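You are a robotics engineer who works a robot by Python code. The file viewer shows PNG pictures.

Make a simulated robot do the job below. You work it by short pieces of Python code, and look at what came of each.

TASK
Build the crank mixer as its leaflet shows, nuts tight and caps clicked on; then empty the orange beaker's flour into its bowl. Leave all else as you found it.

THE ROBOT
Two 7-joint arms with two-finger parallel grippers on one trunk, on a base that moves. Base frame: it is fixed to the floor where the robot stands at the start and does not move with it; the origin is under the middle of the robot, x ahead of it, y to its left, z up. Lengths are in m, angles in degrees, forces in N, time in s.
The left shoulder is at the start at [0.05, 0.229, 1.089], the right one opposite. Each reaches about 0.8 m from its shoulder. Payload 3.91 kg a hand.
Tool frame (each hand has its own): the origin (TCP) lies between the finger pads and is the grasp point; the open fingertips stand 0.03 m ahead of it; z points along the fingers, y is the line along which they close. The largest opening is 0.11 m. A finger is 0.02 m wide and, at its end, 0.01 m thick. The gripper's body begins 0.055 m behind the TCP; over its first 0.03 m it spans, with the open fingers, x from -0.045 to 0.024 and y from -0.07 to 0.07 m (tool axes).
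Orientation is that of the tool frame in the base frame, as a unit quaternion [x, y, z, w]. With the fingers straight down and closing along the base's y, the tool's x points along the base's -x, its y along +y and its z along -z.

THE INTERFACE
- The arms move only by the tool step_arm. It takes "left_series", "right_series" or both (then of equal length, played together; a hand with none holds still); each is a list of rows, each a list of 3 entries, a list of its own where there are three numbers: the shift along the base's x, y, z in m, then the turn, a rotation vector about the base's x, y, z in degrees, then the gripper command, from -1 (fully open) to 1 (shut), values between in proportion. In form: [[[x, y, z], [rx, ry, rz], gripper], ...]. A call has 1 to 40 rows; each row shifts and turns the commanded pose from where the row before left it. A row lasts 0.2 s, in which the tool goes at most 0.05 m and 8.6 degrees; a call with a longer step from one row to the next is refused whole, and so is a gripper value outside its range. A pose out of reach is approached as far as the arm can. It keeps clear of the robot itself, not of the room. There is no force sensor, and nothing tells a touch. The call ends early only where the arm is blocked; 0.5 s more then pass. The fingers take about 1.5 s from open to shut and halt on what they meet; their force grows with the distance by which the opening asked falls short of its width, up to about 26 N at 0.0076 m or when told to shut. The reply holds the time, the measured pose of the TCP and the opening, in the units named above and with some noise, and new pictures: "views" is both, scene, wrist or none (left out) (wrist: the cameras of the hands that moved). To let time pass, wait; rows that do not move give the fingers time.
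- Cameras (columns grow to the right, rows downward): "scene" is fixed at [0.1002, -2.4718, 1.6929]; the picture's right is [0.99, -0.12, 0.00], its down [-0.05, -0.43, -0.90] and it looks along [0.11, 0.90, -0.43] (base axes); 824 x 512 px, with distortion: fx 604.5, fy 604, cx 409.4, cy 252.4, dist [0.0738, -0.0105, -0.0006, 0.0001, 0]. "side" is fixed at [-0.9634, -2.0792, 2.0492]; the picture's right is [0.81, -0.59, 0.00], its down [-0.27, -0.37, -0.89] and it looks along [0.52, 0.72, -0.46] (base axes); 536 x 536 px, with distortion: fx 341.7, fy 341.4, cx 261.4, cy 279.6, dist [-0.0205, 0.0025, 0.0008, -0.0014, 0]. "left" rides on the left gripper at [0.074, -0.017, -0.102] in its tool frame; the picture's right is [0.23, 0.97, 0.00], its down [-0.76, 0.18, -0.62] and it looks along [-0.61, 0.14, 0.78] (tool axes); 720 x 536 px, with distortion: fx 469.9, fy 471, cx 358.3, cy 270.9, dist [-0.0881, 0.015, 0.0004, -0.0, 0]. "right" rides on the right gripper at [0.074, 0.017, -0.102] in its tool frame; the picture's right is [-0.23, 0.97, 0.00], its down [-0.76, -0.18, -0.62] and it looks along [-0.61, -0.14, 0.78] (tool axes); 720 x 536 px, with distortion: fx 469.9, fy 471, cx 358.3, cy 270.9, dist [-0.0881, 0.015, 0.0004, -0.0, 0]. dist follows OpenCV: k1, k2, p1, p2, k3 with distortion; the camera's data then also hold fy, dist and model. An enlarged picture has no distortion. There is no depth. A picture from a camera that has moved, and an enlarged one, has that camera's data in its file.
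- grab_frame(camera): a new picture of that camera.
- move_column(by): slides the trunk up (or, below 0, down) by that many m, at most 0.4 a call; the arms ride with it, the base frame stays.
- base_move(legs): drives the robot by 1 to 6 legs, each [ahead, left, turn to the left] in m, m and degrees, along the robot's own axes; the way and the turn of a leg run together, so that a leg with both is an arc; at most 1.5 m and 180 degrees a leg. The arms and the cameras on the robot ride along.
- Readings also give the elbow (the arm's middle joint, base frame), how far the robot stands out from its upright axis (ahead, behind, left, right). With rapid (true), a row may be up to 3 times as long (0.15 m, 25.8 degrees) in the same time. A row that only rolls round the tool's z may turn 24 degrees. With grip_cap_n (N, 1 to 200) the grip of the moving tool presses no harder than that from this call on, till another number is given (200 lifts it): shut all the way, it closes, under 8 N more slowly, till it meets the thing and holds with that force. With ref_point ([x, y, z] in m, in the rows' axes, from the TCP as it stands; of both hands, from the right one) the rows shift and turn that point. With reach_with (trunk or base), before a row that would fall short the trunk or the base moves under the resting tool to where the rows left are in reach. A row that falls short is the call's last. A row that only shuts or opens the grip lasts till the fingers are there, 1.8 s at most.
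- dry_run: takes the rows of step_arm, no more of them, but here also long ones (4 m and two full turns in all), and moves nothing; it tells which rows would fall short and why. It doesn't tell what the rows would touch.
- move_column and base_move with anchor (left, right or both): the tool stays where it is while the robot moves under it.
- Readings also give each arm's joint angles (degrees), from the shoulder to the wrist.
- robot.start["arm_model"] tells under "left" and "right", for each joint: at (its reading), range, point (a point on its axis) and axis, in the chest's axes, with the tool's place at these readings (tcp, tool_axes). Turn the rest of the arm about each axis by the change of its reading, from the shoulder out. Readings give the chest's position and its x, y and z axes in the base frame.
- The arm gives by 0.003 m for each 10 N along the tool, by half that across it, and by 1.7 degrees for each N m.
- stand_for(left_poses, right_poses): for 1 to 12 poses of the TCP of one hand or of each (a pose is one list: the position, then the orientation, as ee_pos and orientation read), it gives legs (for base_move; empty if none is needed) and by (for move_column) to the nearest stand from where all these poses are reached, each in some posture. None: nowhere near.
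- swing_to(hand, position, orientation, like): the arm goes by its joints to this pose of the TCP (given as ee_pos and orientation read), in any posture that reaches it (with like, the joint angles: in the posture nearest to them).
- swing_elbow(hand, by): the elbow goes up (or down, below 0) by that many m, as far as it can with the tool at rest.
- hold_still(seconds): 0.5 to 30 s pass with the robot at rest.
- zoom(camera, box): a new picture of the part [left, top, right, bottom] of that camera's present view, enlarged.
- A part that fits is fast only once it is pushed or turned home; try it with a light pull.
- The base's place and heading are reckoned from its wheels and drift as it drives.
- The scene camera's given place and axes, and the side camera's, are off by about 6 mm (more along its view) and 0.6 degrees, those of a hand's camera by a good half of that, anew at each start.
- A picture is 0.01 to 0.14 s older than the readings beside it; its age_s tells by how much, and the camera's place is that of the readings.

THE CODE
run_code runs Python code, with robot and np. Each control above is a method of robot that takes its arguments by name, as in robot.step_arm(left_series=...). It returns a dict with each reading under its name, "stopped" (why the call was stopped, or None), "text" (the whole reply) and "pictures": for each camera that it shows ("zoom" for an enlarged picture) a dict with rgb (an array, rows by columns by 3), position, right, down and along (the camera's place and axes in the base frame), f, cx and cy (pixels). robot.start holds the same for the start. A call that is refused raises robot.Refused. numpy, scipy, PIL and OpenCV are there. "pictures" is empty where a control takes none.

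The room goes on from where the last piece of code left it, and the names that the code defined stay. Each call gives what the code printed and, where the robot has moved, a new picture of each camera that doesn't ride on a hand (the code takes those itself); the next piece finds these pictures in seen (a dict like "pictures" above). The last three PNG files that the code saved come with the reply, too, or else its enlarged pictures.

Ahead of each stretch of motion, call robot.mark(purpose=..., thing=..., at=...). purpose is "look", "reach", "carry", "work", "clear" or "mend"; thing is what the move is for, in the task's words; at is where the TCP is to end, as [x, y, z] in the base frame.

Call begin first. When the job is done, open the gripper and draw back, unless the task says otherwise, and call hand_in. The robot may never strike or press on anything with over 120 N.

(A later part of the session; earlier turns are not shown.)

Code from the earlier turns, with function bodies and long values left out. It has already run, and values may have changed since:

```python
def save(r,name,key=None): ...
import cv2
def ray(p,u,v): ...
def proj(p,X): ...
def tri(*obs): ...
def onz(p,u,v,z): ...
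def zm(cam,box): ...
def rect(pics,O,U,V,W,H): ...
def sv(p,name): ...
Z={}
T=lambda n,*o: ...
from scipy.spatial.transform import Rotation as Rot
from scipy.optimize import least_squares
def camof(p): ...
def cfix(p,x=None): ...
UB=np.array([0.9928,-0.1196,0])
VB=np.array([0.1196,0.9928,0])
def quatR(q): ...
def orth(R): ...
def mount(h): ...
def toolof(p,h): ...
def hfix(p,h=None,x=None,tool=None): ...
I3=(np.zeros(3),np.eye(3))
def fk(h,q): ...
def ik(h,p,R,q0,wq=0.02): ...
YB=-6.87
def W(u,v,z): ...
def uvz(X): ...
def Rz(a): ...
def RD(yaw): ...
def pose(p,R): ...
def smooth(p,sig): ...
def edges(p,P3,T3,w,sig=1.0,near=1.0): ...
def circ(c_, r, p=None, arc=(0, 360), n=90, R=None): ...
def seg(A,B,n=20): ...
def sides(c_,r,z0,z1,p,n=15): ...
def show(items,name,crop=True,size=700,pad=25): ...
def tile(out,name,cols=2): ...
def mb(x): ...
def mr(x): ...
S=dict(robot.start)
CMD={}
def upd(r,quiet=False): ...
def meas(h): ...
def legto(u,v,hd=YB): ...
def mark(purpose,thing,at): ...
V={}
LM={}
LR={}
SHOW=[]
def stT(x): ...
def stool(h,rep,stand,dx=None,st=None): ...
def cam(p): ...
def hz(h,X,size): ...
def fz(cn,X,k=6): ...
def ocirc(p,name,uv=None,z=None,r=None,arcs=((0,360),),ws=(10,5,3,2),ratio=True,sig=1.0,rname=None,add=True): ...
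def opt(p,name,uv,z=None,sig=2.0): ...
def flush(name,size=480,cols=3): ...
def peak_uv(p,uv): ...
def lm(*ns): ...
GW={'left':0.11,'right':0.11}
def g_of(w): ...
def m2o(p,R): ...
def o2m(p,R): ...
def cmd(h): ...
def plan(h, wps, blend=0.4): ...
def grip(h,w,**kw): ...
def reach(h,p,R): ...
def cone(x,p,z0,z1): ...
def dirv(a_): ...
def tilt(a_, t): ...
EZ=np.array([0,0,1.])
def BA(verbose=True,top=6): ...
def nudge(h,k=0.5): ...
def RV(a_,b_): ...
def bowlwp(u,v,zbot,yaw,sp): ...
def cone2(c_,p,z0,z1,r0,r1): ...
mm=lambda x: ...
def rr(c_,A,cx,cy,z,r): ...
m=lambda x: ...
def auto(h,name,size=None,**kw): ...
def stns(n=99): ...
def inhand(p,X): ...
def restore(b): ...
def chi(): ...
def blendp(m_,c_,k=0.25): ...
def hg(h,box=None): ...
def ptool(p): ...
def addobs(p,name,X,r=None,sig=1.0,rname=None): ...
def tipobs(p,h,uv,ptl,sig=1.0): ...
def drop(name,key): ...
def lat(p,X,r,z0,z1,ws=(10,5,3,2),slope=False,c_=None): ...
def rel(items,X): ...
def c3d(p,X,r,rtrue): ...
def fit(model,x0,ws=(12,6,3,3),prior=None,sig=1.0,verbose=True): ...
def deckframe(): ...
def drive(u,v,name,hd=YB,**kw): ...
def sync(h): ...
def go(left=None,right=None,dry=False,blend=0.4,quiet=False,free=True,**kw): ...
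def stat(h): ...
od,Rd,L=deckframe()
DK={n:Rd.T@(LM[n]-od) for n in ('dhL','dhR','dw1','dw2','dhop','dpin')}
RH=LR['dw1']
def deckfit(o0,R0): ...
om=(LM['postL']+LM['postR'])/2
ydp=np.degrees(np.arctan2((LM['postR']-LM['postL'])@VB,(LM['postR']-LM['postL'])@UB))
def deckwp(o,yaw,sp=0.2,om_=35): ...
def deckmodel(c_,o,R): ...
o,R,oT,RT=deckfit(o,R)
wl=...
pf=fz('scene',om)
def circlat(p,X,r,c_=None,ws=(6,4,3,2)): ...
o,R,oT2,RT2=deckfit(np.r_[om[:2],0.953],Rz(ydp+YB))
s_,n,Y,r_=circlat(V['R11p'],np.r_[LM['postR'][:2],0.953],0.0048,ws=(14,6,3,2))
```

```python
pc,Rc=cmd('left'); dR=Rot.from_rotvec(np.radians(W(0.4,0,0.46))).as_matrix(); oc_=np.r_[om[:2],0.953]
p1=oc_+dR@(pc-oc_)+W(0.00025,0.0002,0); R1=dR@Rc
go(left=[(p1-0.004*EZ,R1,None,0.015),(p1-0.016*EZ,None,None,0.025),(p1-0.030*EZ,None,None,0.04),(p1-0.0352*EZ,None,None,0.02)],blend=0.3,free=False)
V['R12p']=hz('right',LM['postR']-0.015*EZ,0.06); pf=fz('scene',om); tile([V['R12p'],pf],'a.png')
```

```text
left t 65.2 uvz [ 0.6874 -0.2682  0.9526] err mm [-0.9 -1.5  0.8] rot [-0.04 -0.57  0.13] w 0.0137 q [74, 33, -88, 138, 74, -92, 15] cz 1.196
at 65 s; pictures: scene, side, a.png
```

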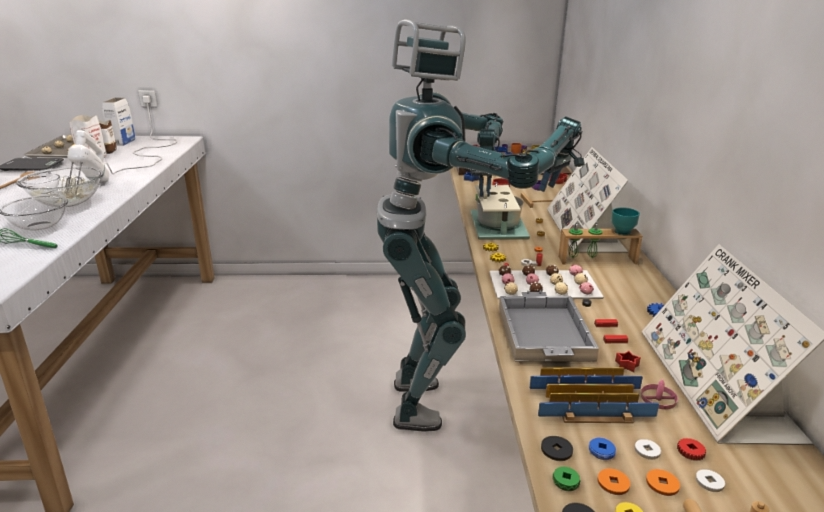

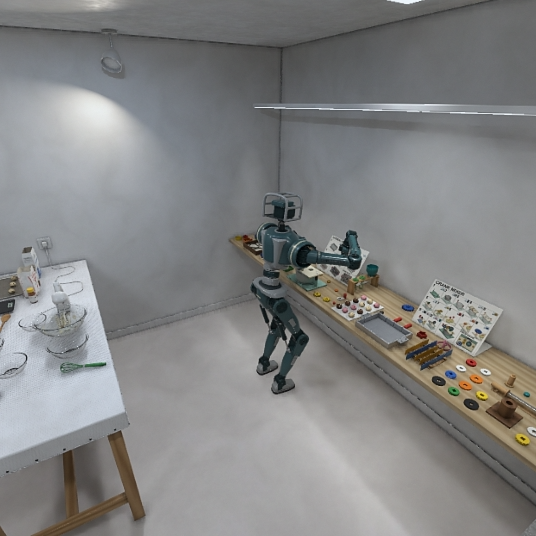

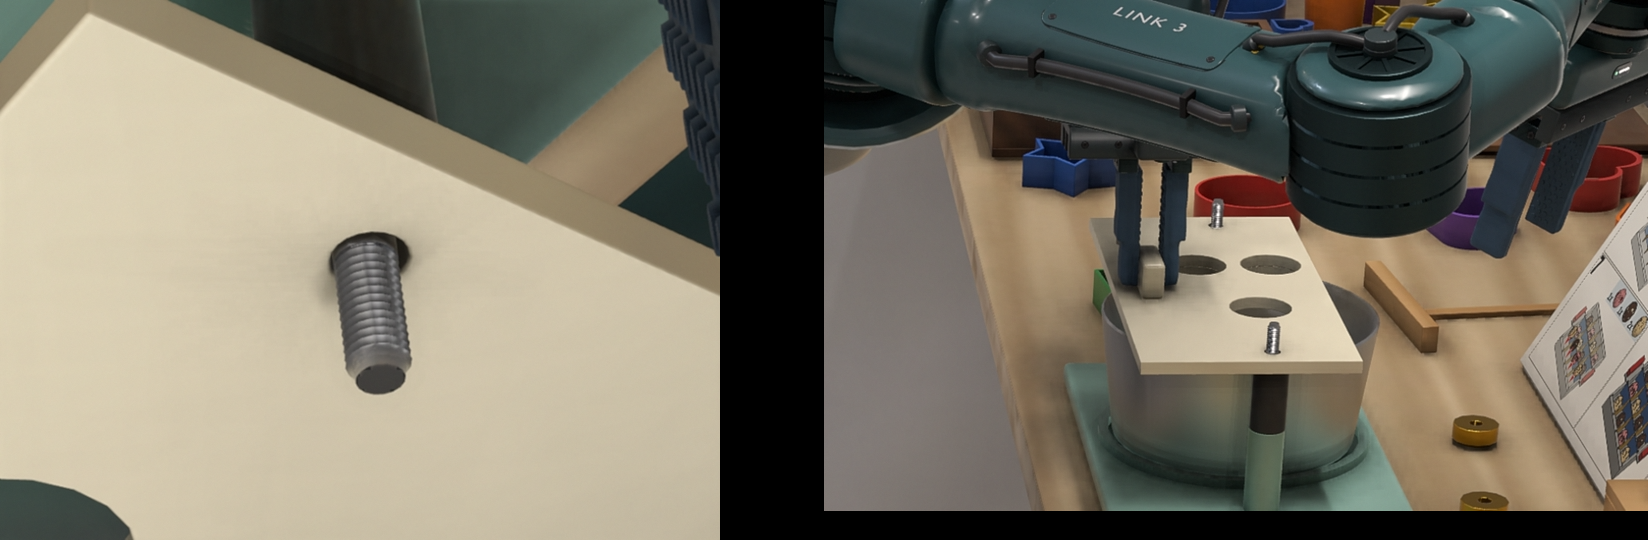

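```python
def nutphase(p,name,verts):
    c_=cam(p); X=np.array([onz(c_,u,v,LM[name][2]-0.0005) for u,v in verts])-LM[name]
    a_=np.degrees(np.arctan2(X@VB,X@UB)); print(np.round(a_%30,1),np.round(np.linalg.norm(X[:,:2],axis=1)*1000,2)); return np.degrees(np.angle(np.exp(1j*np.radians(a_*12)).mean()))/12
ph2=nutphase(V['R10n2'],'nut2',[(328,372-40),(384,372),(441,371),(485,345),(502,301),(270,253),(286,302)][1:])
ph1=nutphase(V['L9n'],'nut1',[(213,239),(220,191),(238,295),(355,372),(416,373),(458,347)])
print(ph1,ph2)
# flats' normals lie at phase+15; the closing line is at yaw+90
yn2=ph2+15+30*np.round((222-ph2-15)/30); print(yn2)
pn=LM['nut2']+0.0205*EZ
reach('right',pn,RD(yn2)); reach('right',np.r_[LM['postR'][:2],0.975],RD(240)); reach('right',np.r_[LM['postR'][:2],0.955],RD(-15))
wr=[(pn+0.13*EZ-0.03*VB,RD(yn2-20),0.045),(pn+0.035*EZ,RD(yn2),0.042,0.12)]
go(right=wr,dry=True)
```

```text
[20.  19.9 19.8 18.3 21.5 19.3] [15.03 15.11 15.22 15.01 14.83 14.72]
[27.6 28.3 27.5 26.5 26.2 26.3] [14.87 14.86 15.14 15.43 15.29 15.17]
-2.9302745377686725 -10.207061600760483
214.79293839923952
right [  72.   15.  -97.   82.   74.  -76. -145.] err 0.0 wrist dist 0.487
right [  81.   25.  -88.  123.   82.  -93. -142.] err 0.0 wrist dist 0.325
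right [  55.   21.  -67.  123.   65. -114.  105.] err 0.0 wrist dist 0.328
14 rows: every row is in reach
at 65 s; pictures: scene, side
```

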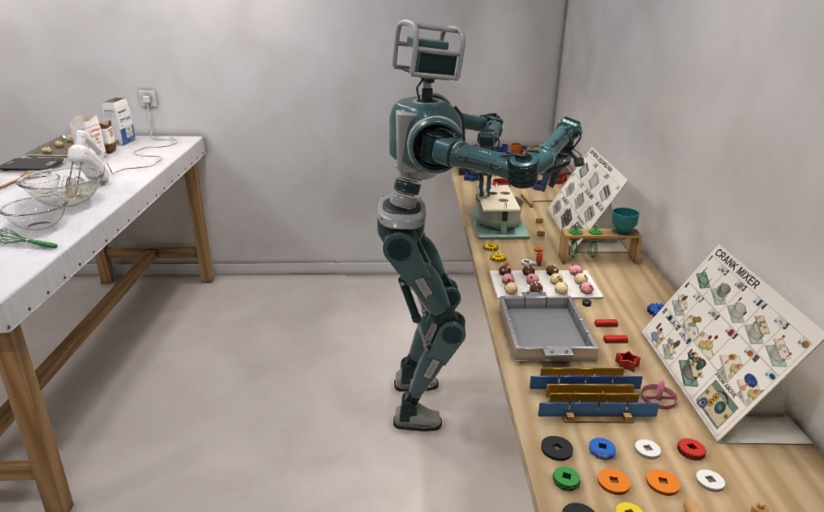

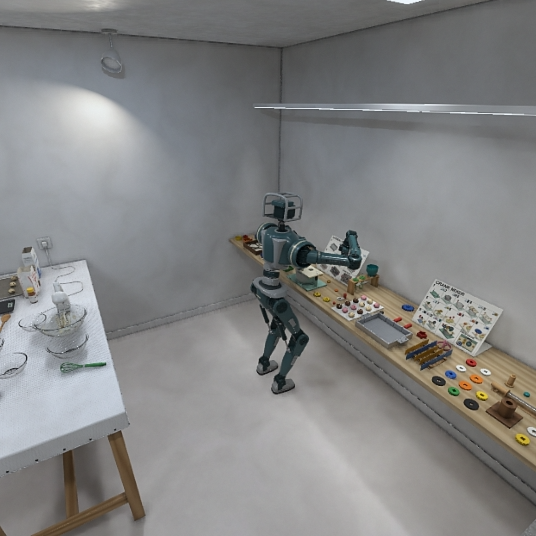

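```python
mark('reach','nut',pn)
go(right=wr)
V['R13']=hg('right'); V['R13n']=hz('right',LM['nut2'],0.04); tile([V['R13'],V['R13n']],'a.png'); print(proj(cam(V['R13n']),LM['nut2']))
def poly(c_,r,ph,n=12,edges_=None,R=None,k=6):
    a_=np.radians(ph+YB+np.arange(n+1)*360/n); E=np.stack([np.cos(a_),np.sin(a_),0*a_],1)*r
    if R is not None: E=E@R.T
    s_=[seg(c_+E[i]+0.1*(E[i+1]-E[i]),c_+E[i+1]-0.1*(E[i+1]-E[i]),k) for i in (range(n) if edges_ is None else edges_)]
    return np.vstack([t[0] for t in s_]),np.vstack([t[1] for t in s_])
def facing(c_,X,ph,n,lo,hi):
    a0=np.degrees(np.arctan2((c_['position']-X)@VB,(c_['position']-X)@UB)); return [i for i in range(n) if lo<=abs((ph+(i+.5)*360/n-a0+180)%360-180)<=hi]
def nutfit(p,X,ph,r=0.015,rng=(95,180),ws=(14,8,4,2),low=None):
    c_=cam(p); e=facing(c_,X,ph,12,*rng); e2=facing(c_,X,ph,12,0,75)
    m=lambda x:[(c_,poly(np.r_[x[:2],X[2]],x[2],x[3],12,e))]+([(c_,poly(np.r_[x[:2],X[2]-low],x[2],x[3],12,e2))] if low else [])
    x=fit(m,[X[0],X[1],r,ph],ws=ws); SHOW.extend(m(x)); print('nut',uvz(np.r_[x[:2],X[2]]),x[2],x[3]); return np.r_[x[:2],X[2]],x[2],x[3]
X,r_,ph=nutfit(V['R13n'],LM['nut2']-0.0004*EZ,ph2,rng=(80,180)); flush('b.png'); print(inhand(V['R13n'],X))
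```

```text
right t 68.3 uvz [ 0.8951 -0.3662  0.8679] err mm [ 2.8 -0.  -0.9] rot [-0.31  0.18 -0.01] w 0.042 q [72, 16, -91, 84, 74, -83, -145] cz 1.1964
[363.9808 272.9371]
fit med px 0.60 inl 0.81 n 36
nut [ 0.8931 -0.366   0.8129] 0.014503870444814984 -10.089230288932722
[-0.0005 -0.0008  0.0553]
at 68 s; pictures: scene, side, a.png, b.png
```

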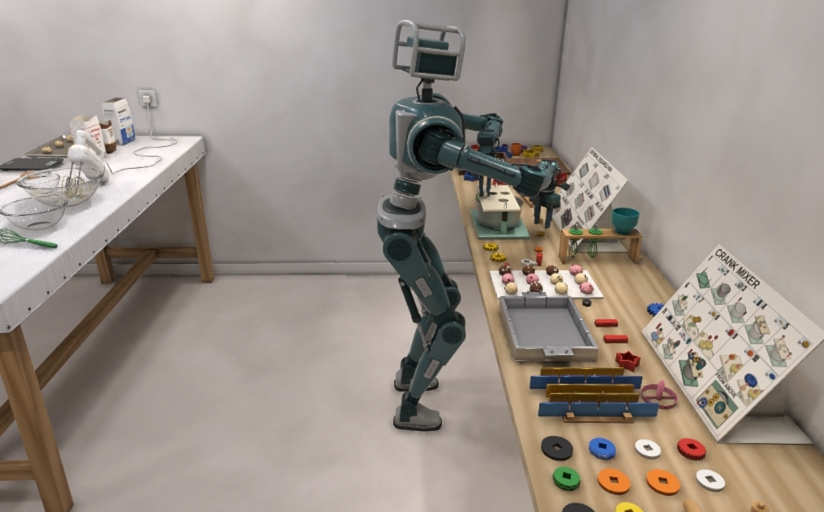

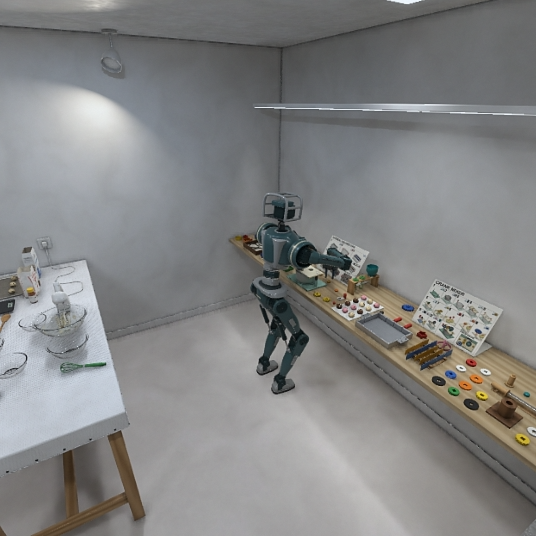

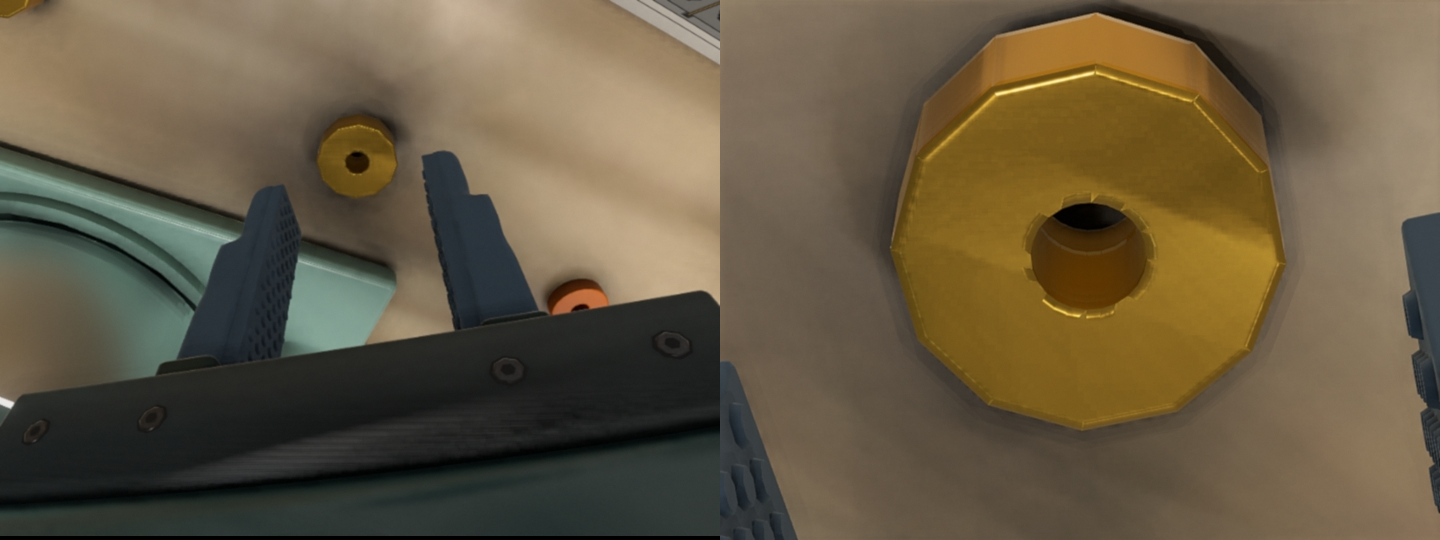

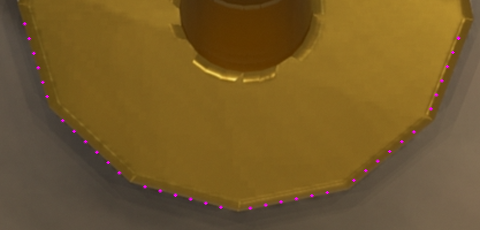

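```python
def ptsfit(p,verts,z,R0=0.015):
    c_=cam(p); X=np.array([onz(c_,u,v,z) for u,v in verts]); s=least_squares(lambda x:np.linalg.norm(X[:,:2]-x[:2],axis=1)-x[2],[*X[:,:2].mean(0),R0]); return np.r_[s.x[:2],z],s.x[2]
X,r_=ptsfit(V['R13n'],[(171,248),(198,342),(268,404),(365,430),(461,412),(533,351),(566,264),(376,64),(275,89),(477,94)],0.8129); print(uvz(X),r_,inhand(V['R13n'],X))
for zb_ in (0.801,0.802,0.803): print(zb_,[np.linalg.norm((onz(cam(V['R13n']),u,v,zb_)-X)[:2]) for u,v in ((376,12),(277,34),(473,42))])
opt(V['R13n'],'nut2',(371,258)); BA(2); lm('nut2','postR'); stns(1)
X,r_=ptsfit(V['R13n'],[(171,248),(198,342),(268,404),(365,430),(461,412),(533,351),(566,264),(376,64),(275,89),(477,94)],LM['nut2'][2]-0.0004); e=inhand(V['R13n'],X); print(e,r_)
```

```text
[ 0.8935 -0.3662  0.8129] 0.014846314760656286 [-0.0003 -0.0004  0.0553]
0.801 [np.float64(0.01429804718747505), np.float64(0.014421291790679707), np.float64(0.014340687760422523)]
0.802 [np.float64(0.014662955601943896), np.float64(0.014730166947355924), np.float64(0.014634800383917622)]
0.803 [np.float64(0.015027877198252488), np.float64(0.015042174501157338), np.float64(0.01493286174426146)]
worst [(0.9, (('side', 0), 'postR')), (0.9, ('stn', ('right', 2))), (0.8, (('right', 3), 'tip')), (0.7, (('right', 2), 'sp2')), (0.7, ('stn', ('right', 9))), (0.7, (('side', 0), 'c4'))]
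left [-5.48  1.6  -4.29 -0.98 -1.77  4.47] sd [1.5  1.43 1.27 0.33 0.26 0.44]
right [-0.77  0.81 -4.35 -1.13  0.66 -0.79] sd [1.48 1.2  1.14 0.38 0.22 0.47]
nut2 [ 0.8925 -0.3662  0.813 ] sd [0.34 0.35 0.5 ] 
postR [ 0.75   -0.3848  0.937 ] sd [0.45 0.59 0.62] 
('right', 31) [ 0.002  0.012 -0.   ] [-0.5   0.07  0.21]
[-0.0005 -0.0005  0.0558] 0.014893523067978373
at 68 s; pictures: none, as the robot has not moved
```

```python
pc,Rc=cmd('right'); pt,Rt=ptool(V['R13n'])
go(right=[(pc+Rt@(e-[0,0,0.0215]),RD(yn2),0.038,0.07)])
grip('right',0.0)
V['R14n']=hz('right',LM['nut2'],0.04); sv(V['R14n'],'a.png'); pt,Rt=ptool(V['R14n']); print(proj(cam(V['R14n']),pt+Rt@[0,0,0.021]))
hov=np.r_[LM['postR'][:2],LM['postR'][2]+0.005+0.011+0.021]
pc,Rc=cmd('right')
wr=[(pc+0.03*EZ,None,None,0.12),(pc+0.15*EZ+W(-0.02,-0.01,0),RD(220),None),(hov+0.02*EZ+0.015*UB,RD(235),None),(hov,None,None,0.08)]
go(right=wr,dry=True); print(S['left_elbow'],uvz(S['left_elbow']))
```

```text
right t 69.9 uvz [ 0.8922 -0.3662  0.8344] err mm [-0.3 -0.1  0.4] rot [ 0.15 -0.18 -0.1 ] w 0.0387 q [69, 16, -92, 82, 70, -79, -146] cz 1.1963
right t 70.5 uvz [ 0.8922 -0.3662  0.8344] err mm [-0.2 -0.1  0.3] rot [ 0.09 -0.12 -0.07] w 0.0278 q [69, 15, -92, 82, 70, -79, -146] cz 1.1963
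[362.9565 277.2546]
11 rows: every row is in reach
[0.7398, -0.047, 1.1193] [0.7401 0.0418 1.1193]
at 71 s; pictures: scene, side, a.png
```

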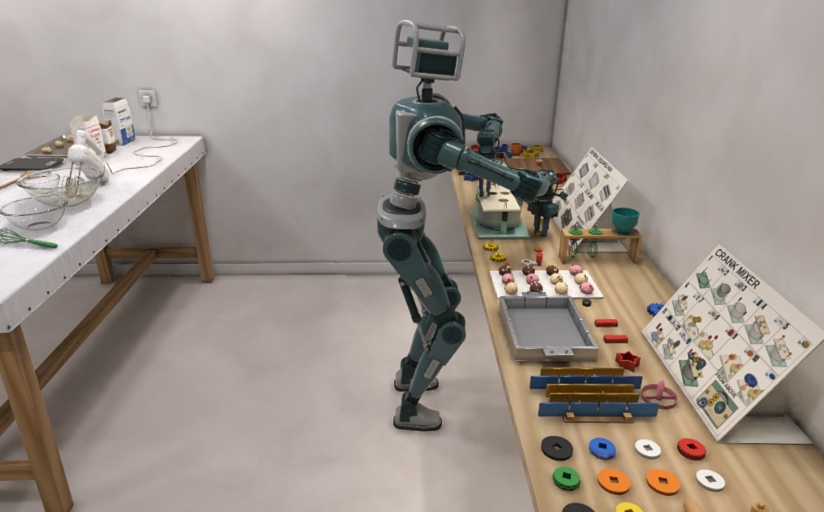

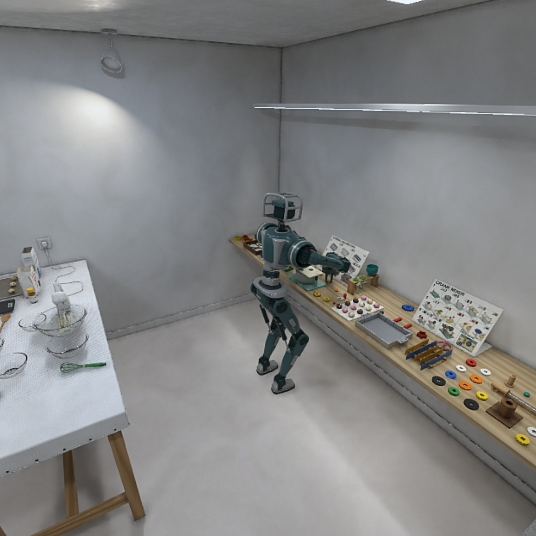

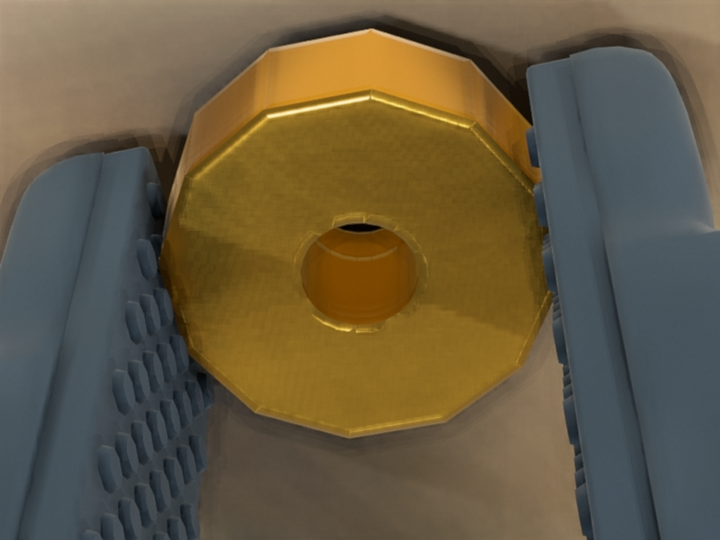

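```python
mark('carry','nut',hov-0.02*EZ)
go(right=wr)
V['R15']=hg('right'); V['R15n']=hz('right',LM['postR']+0.0*EZ,0.05); pf=fz('scene',LM['postR']); tile([V['R15'],V['R15n'],pf],'a.png')
```

```text
right t 73.2 uvz [ 0.7512 -0.3837  0.9733] err mm [ 1.2  1.1 -0.7] rot [ 0.24 -0.01  0.02] w 0.0278 q [79, 25, -86, 123, 81, -94, -138] cz 1.1968
at 73 s; pictures: scene, side, a.png
```

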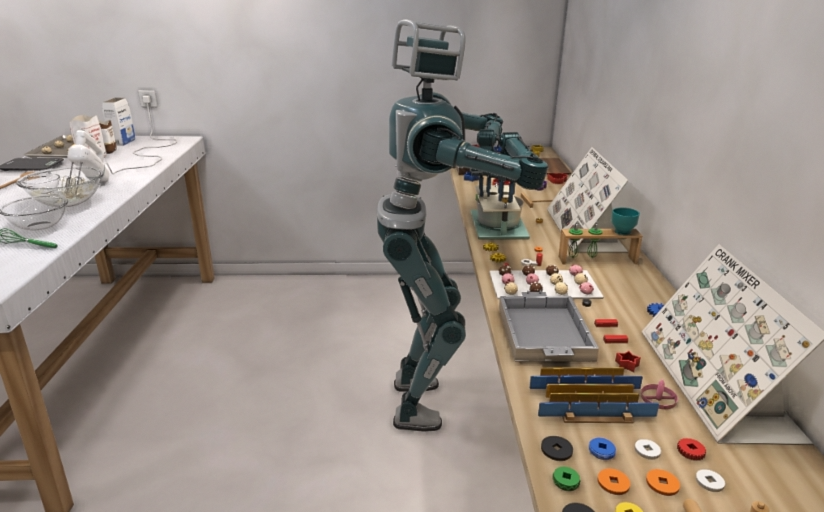

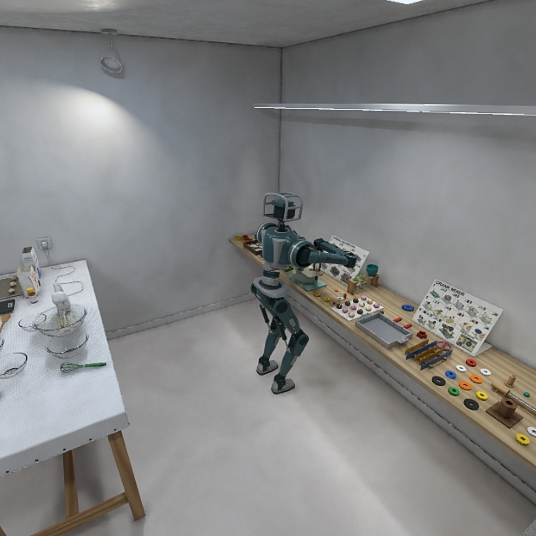

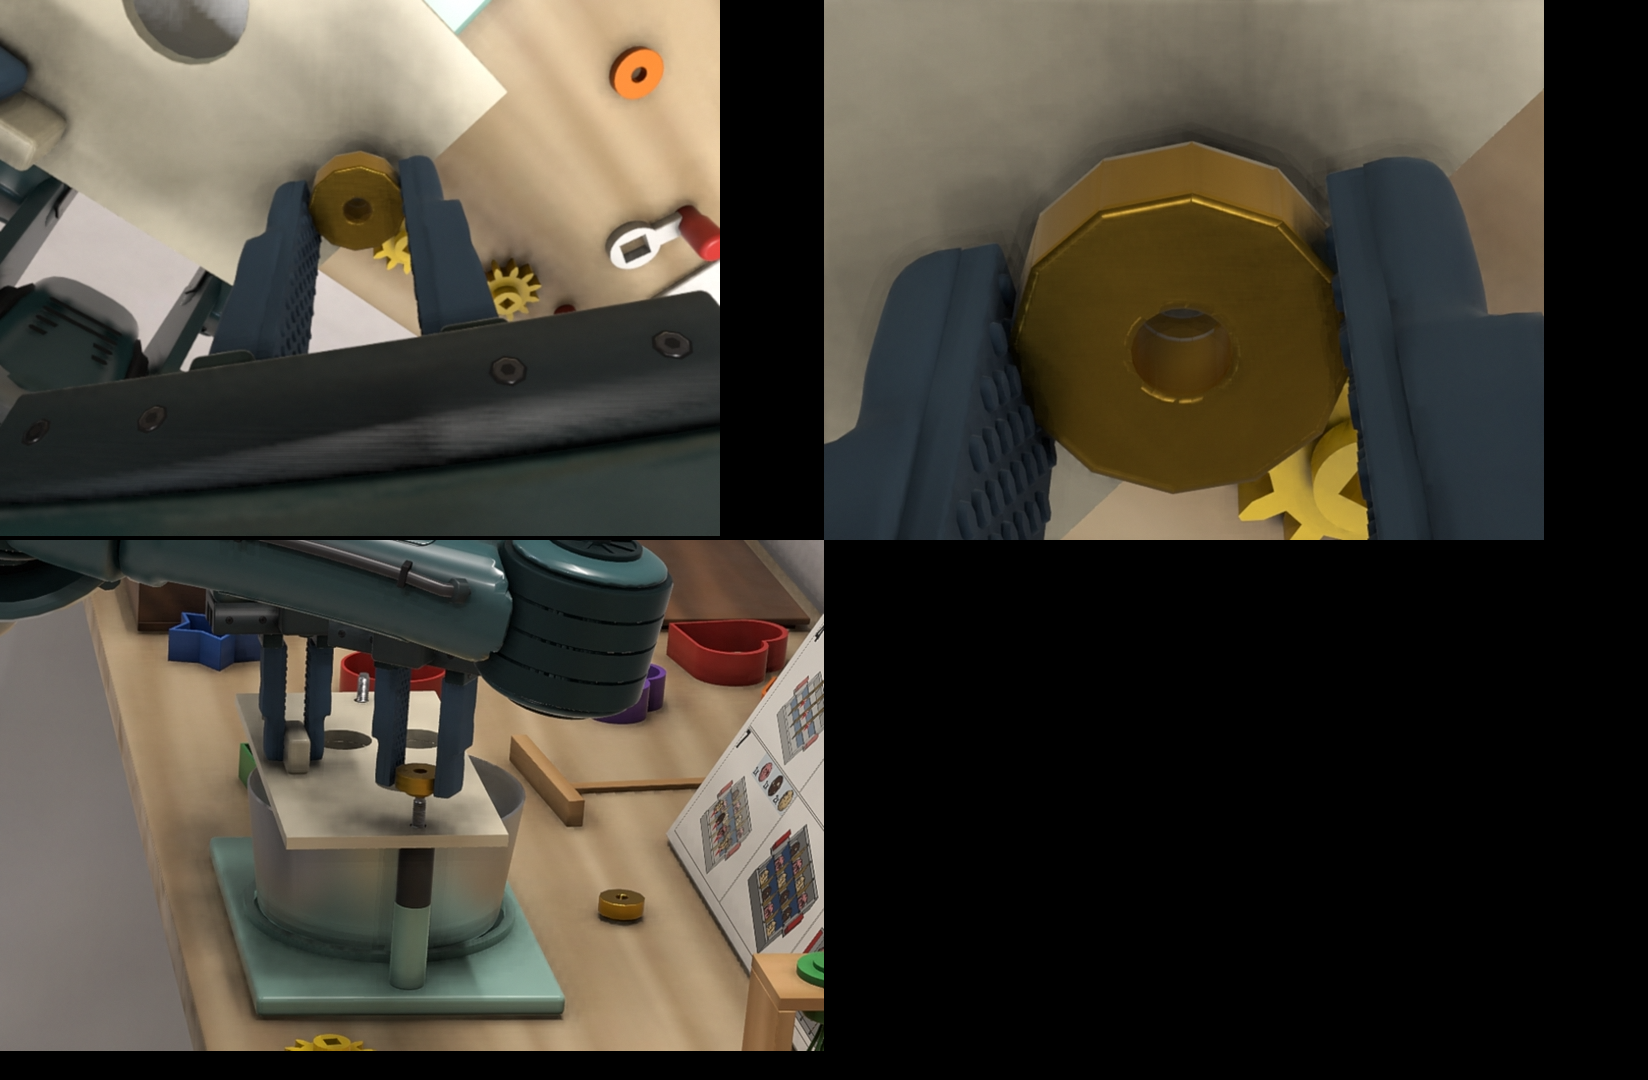

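```python
V['R15c']=hg('right',[450,45,570,135]); V['R15g']=hg('right',[450,240,570,330]); V['R15cr']=hg('right',[590,190,720,287])
auto('right','washer',ws=(20,10,5,3,2))
o,R,_,_=deckfit(np.r_[om[:2],0.919],Rz(ydp+YB)); SHOW[:]=SHOW[:1]; print(uvz(o),uvz(np.degrees(Rot.from_matrix(R@Rz(ydp+YB).T).as_rotvec())))
print('corner by left',uvz(o+R@[0.1353,0.0523,0]))
print('corner by parked right',uvz(onz(cam(V['R12p']),90,13,0.919)),'tip',uvz(onz(cam(V['R12p']),380,378,0.937)),'hole',uvz(onz(cam(V['R12p']),370,258,0.919)))
tile([V['R15c'],V['R15g'],V['R15cr'],cv2.resize(pf['rgb'][200:320,340:500],None,fx=4.5,fy=4.5,interpolation=cv2.INTER_CUBIC)],'b.png'); flush('a.png')
```

```text
washer uvz [ 0.8601 -0.4998  0.8068] r 0.01395 med 0.31 n 90
fit med px 0.53 inl 0.75 n 173
[ 0.7484 -0.2667  0.9183] [ 0.313  -0.1284  0.5443]
corner by left [ 0.803  -0.4011  0.9177]
corner by parked right [ 0.8011 -0.4013  0.919 ] tip [ 0.7488 -0.3839  0.937 ] hole [ 0.7488 -0.3848  0.919 ]
at 73 s; pictures: b.png, a.png
```

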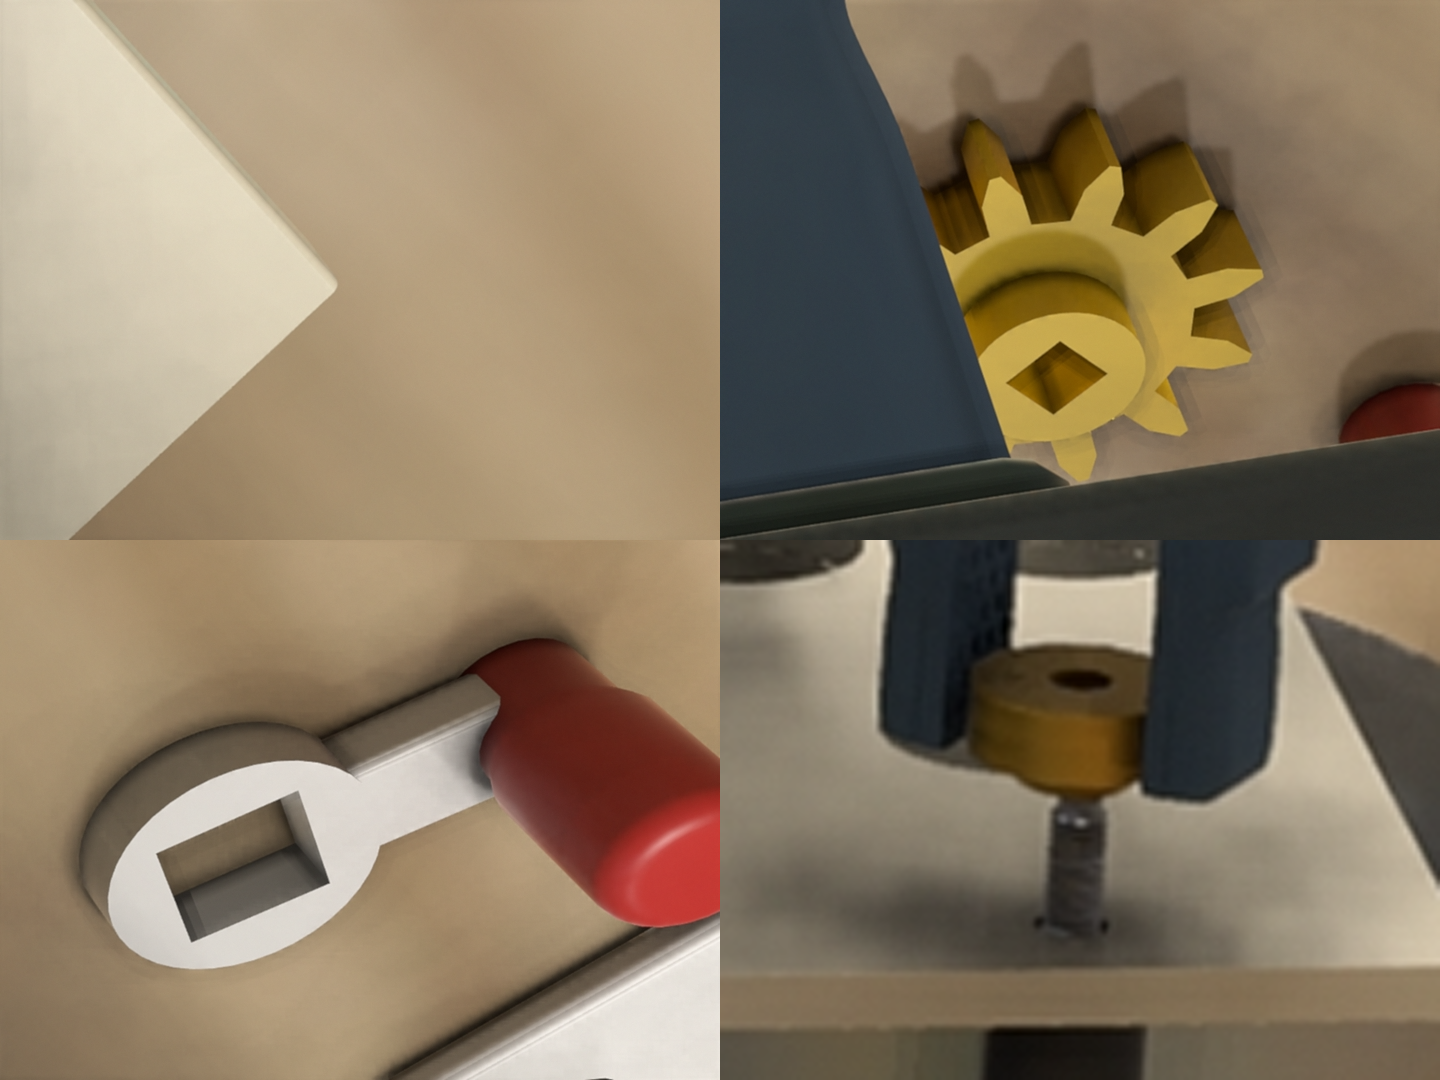

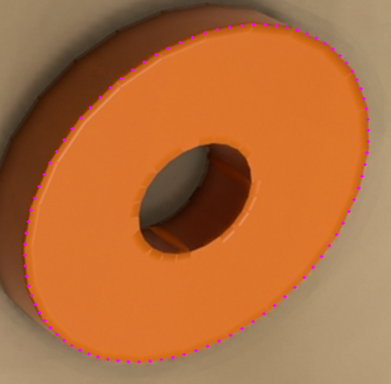

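```python
def sqcen(p,cs,z):
    c_=cam(p); X=np.array([onz(c_,u,v,z) for u,v in cs]); m_=X.mean(0); D=X-m_; a_=np.arctan2(D@VB,D@UB)
    yaw=np.degrees(np.angle(np.exp(4j*(a_-np.pi/4)).mean()))/4; print('square',uvz(m_),'side %.5f yaw %.2f'%(np.linalg.norm(D,axis=1).mean()*2**.5,yaw)); return m_,yaw
X,y_=sqcen(V['R15g'],[(286,383),(340,341),(388,373),(333,414)],LM['g2'][2]); addobs(V['R15g'],'g2',X,None,1.5)
X,y_=sqcen(V['R15cr'],[(156,313),(299,251),(329,343),(191,402)],LM['crank'][2]); addobs(V['R15cr'],'crank',X,None,1.5)
X,y_=sqcen(V['R0cr'],[(237,112),(343,115),(381,229),(278,227)],LM['crank'][2]); addobs(V['R0cr'],'crank',X,None,1.5)
opt(V['R12p'],'kc',(90,13),0.9185); opt(V['R15c'],'kc',(333,292),0.9185); opt(V['R12p'],'postR',(380,378))
BA(2); lm('kc','postR','washer','g2','crank'); stns(2)
pt,Rt=ptool(V['R15n'])
X,r_=ptsfit(V['R15n'],[(349,494),(267,472),(437,478),(207,268),(278,212),(367,194),(458,222)],pt[2]-0.0213); print(r_,inhand(V['R15n'],X),'nut-rod',uvz(X-LM['postR'])*1e3)
s_,n,Y,r_=circlat(pf,np.r_[LM['postR'][:2],pt[2]-0.021],0.0044); print('scene nut hole',s_*1e3,uvz(n),'rod',lat(pf,LM['postR'],.004,.921,.932,(4,3,2))[0]*1e3); flush('a.png')
```

```text
square [ 0.7062 -0.5729  0.8198] side 0.00895 yaw 4.80
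square [ 0.7977 -0.6095  0.8098] side 0.01890 yaw -14.04
square [ 0.7965 -0.607   0.8098] side 0.01878 yaw -13.79
worst [(1.2, ('stn', ('right', 2))), (0.9, (('side', 0), 'postR')), (0.9, (('right', 2), 'sp2')), (0.8, ('stn', ('right', 34))), (0.7, (('right', 3), 'tip')), (0.7, (('side', 0), 'c4'))]
left [-5.69  1.23 -4.71 -0.88 -1.73  4.38] sd [1.48 1.42 1.25 0.32 0.26 0.44]
right [ 0.09  0.09 -5.24 -1.37  0.73 -0.67] sd [1.32 1.09 1.07 0.34 0.21 0.43]
kc [ 0.802  -0.4022  0.9195] sd [0.37 0.41 0.54] 
postR [ 0.7499 -0.3848  0.9371] sd [0.43 0.57 0.6 ] 
washer [ 0.8587 -0.4978  0.8075] sd [0.41 0.49 0.79] r 0.01388
g2 [ 0.7055 -0.5712  0.8198] sd [0.56 0.74 0.55] 
crank [ 0.7967 -0.6073  0.8099] sd [0.5  0.73 0.79] 
('right', 34) [0.054 0.054 0.017] [-0.52  0.51 -0.33]
('right', 30) [-0.025 -0.037 -0.008] [ 0.32 -0.12 -0.37]
0.01506086426137083 [ 0.     -0.0003  0.0213] nut-rod [-0.4987  1.4481 14.911 ]
scene nut hole 0.34955206168690245 [-0.9856  0.1689  0.    ] rod -0.6599324517358114
at 73 s; pictures: a.png
```

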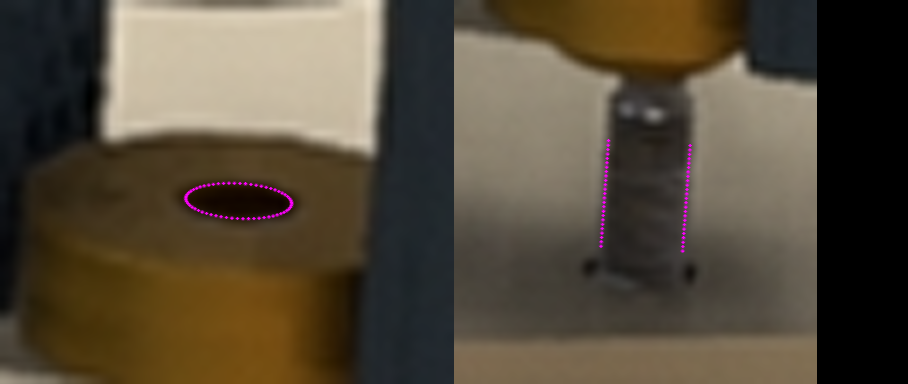

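```python
pc,Rc=cmd('right'); p1=pc+W(0.0007,-0.0013,0)
def nutz(h,post):
    pf=fz('scene',LM[post]); pt=cmd(h)[0]; c_=cam(pf)
    return pf
go(right=[(p1-0.0005*EZ,None,None,0.006),(p1-0.007*EZ,None,None,0.015)],blend=0.2,free=False)
def peek(h,post,name='a.png'):
    ph_=hz(h,LM[post],0.05); pf=fz('scene',LM[post]); q=proj(cam(pf),LM[post]).astype(int)
    tile([ph_,cv2.resize(pf['rgb'][q[1]-60:q[1]+60,q[0]-80:q[0]+80],None,fx=4.5,fy=4.5,interpolation=cv2.INTER_CUBIC)],name); return ph_,pf
ph_,pf=peek('right','postR')
```

```text
right t 74.7 uvz [ 0.7513 -0.3861  0.9656] err mm [ 0.7 -0.5 -1.2] rot [0.14 0.08 0.01] w 0.0277 q [78, 26, -87, 123, 80, -94, -138] cz 1.1968
at 75 s; pictures: scene, side, a.png
```

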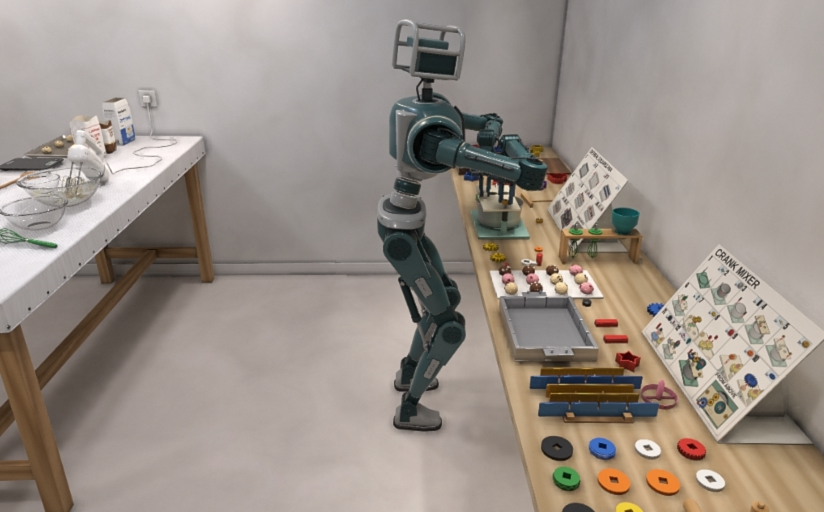

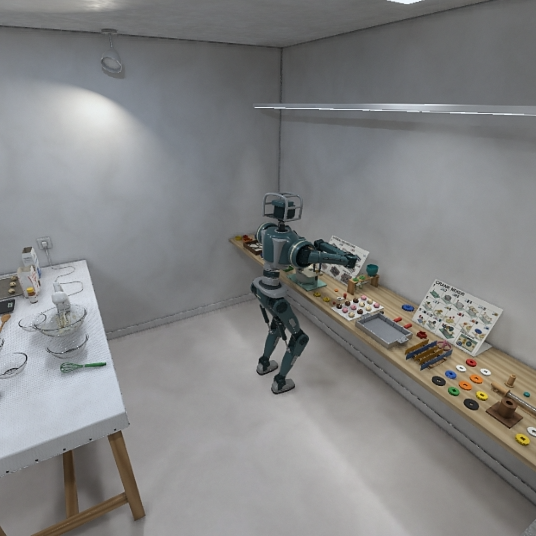

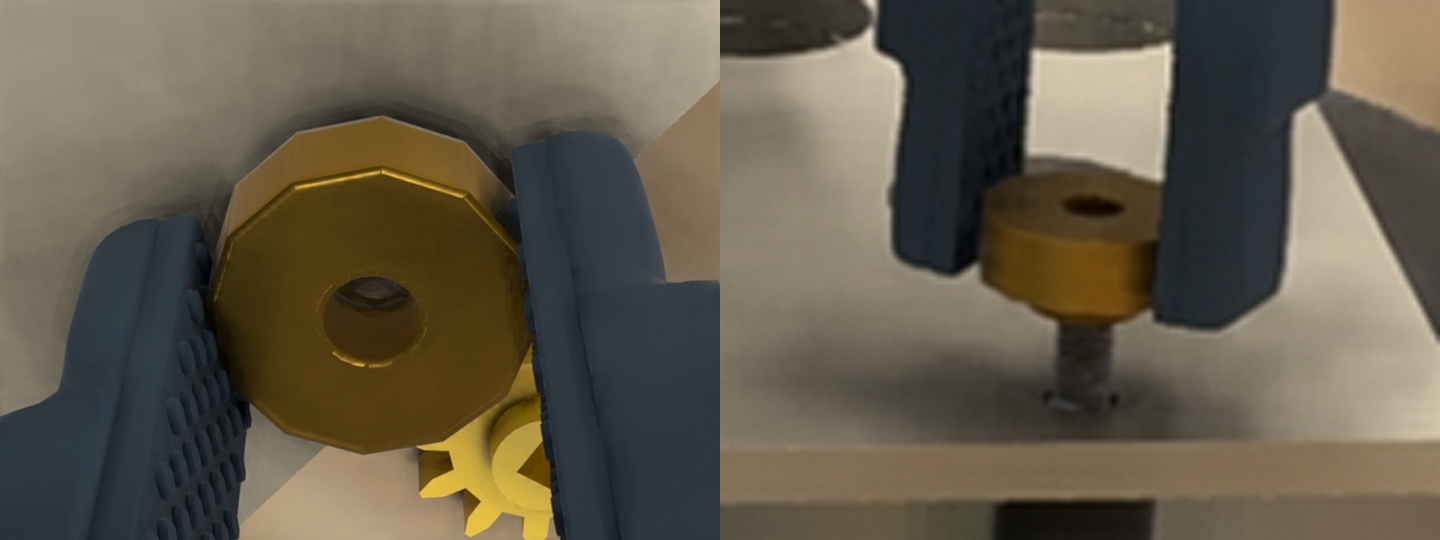

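```python
pc,Rc=cmd('right')
go(right=[(pc-0.0105*EZ,None,None,0.015)],blend=0.2,free=False)
ph_,pf=peek('right','postR')
def nuttop(pf,post,z0):
    c_=cam(pf); s_,n,Y,r_=circlat(pf,np.r_[LM[post][:2],z0],0.0044,c_); SHOW.clear(); o=c_['position']; t=((LM[post]-o)[:2]@(Y-o)[:2])/((Y-o)[:2]@(Y-o)[:2]); print('nut top z',(o+t*(Y-o))[2])
```

```text
right t 75.9 uvz [ 0.7516 -0.386   0.9595] err mm [ 0.9 -0.4  3.2] rot [ 0.22 -0.09 -0.01] w 0.0274 q [78, 26, -88, 122, 79, -93, -138] cz 1.1969
at 76 s; pictures: scene, side, a.png
```

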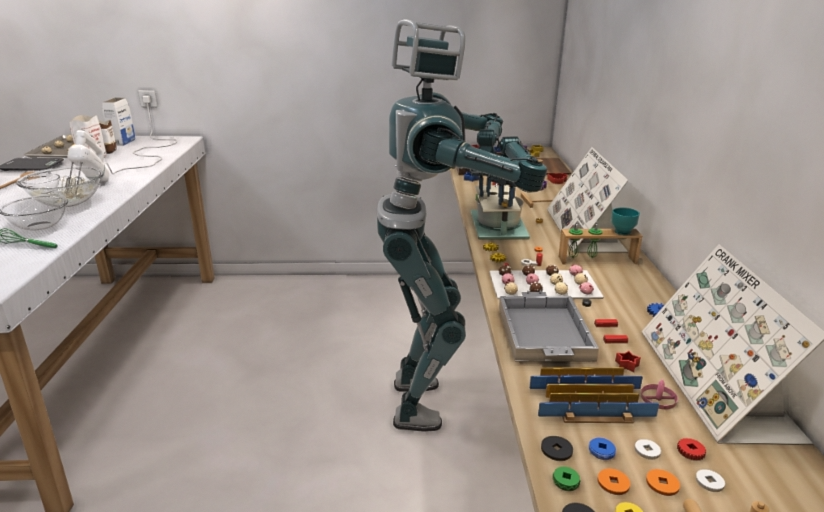

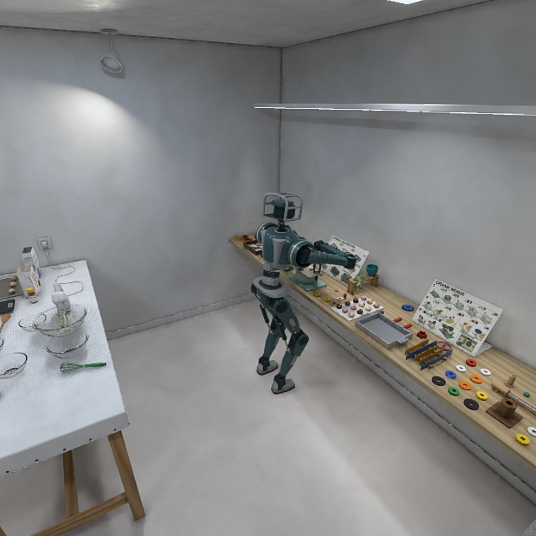

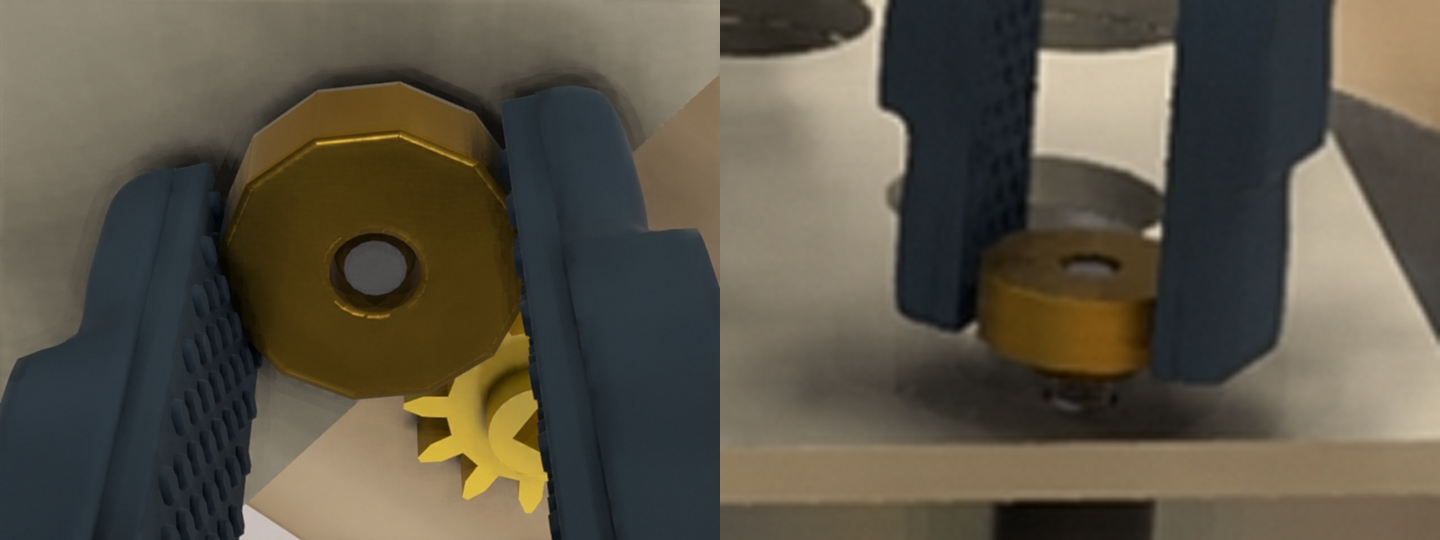

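```python
nuttop(pf,'postR',0.938)
def roll(h,deg,step=15,w=None,**kw):
    n=int(np.ceil(abs(deg)/step)); wts=np.ones(n+1 if n>3 else n)
    if n>3: wts[0]=wts[-1]=0.5
    a_=deg*wts/wts.sum(); g=g_of(GW[h] if w is None else w)
    r=upd(robot.step_arm(**{h+'_series':[[[0,0,0],[0,0,float(t)],g] for t in a_]},**kw))
    CMD[h]=(CMD[h][0],Rz(deg)@CMD[h][1])
    if w is not None: GW[h]=w
    stat(h)
    if r['stopped']: print(r['text']); sync(h)
    return r
def nutang(p,z=0.0213):
    # corner phase of the held nut in the tool frame
    c_=hfix(p,tool=I3); best=None
    for ph in range(0,30,2):
        P,Tn=poly(np.array([0,0,z]),0.0149,ph,12); e,n,ok,g=edges(c_,P,Tn,3); sc=g[ok].sum()
        if best is None or sc>best[0]: best=(sc,ph)
    return best
mark('work','nut',cmd('right')[0])
roll('right',-245)
ph_,pf=peek('right','postR'); stat('left')
```

```text
nut top z 0.9386222730454439
right t 80.0 uvz [ 0.7515 -0.3854  0.9563] err mm [0.9 0.2 0.1] rot [0.01 0.16 0.29] w 0.0274 q [70, 24, -81, 122, 75, -100, 105] cz 1.1941
left t 80.0 uvz [ 0.6866 -0.2679  0.9523] err mm [-1.1 -1.5  0.6] rot [-0.03 -0.74  0.07] w 0.0137 q [74, 33, -89, 138, 74, -91, 15] cz 1.1941
at 80 s; pictures: scene, side, a.png
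```

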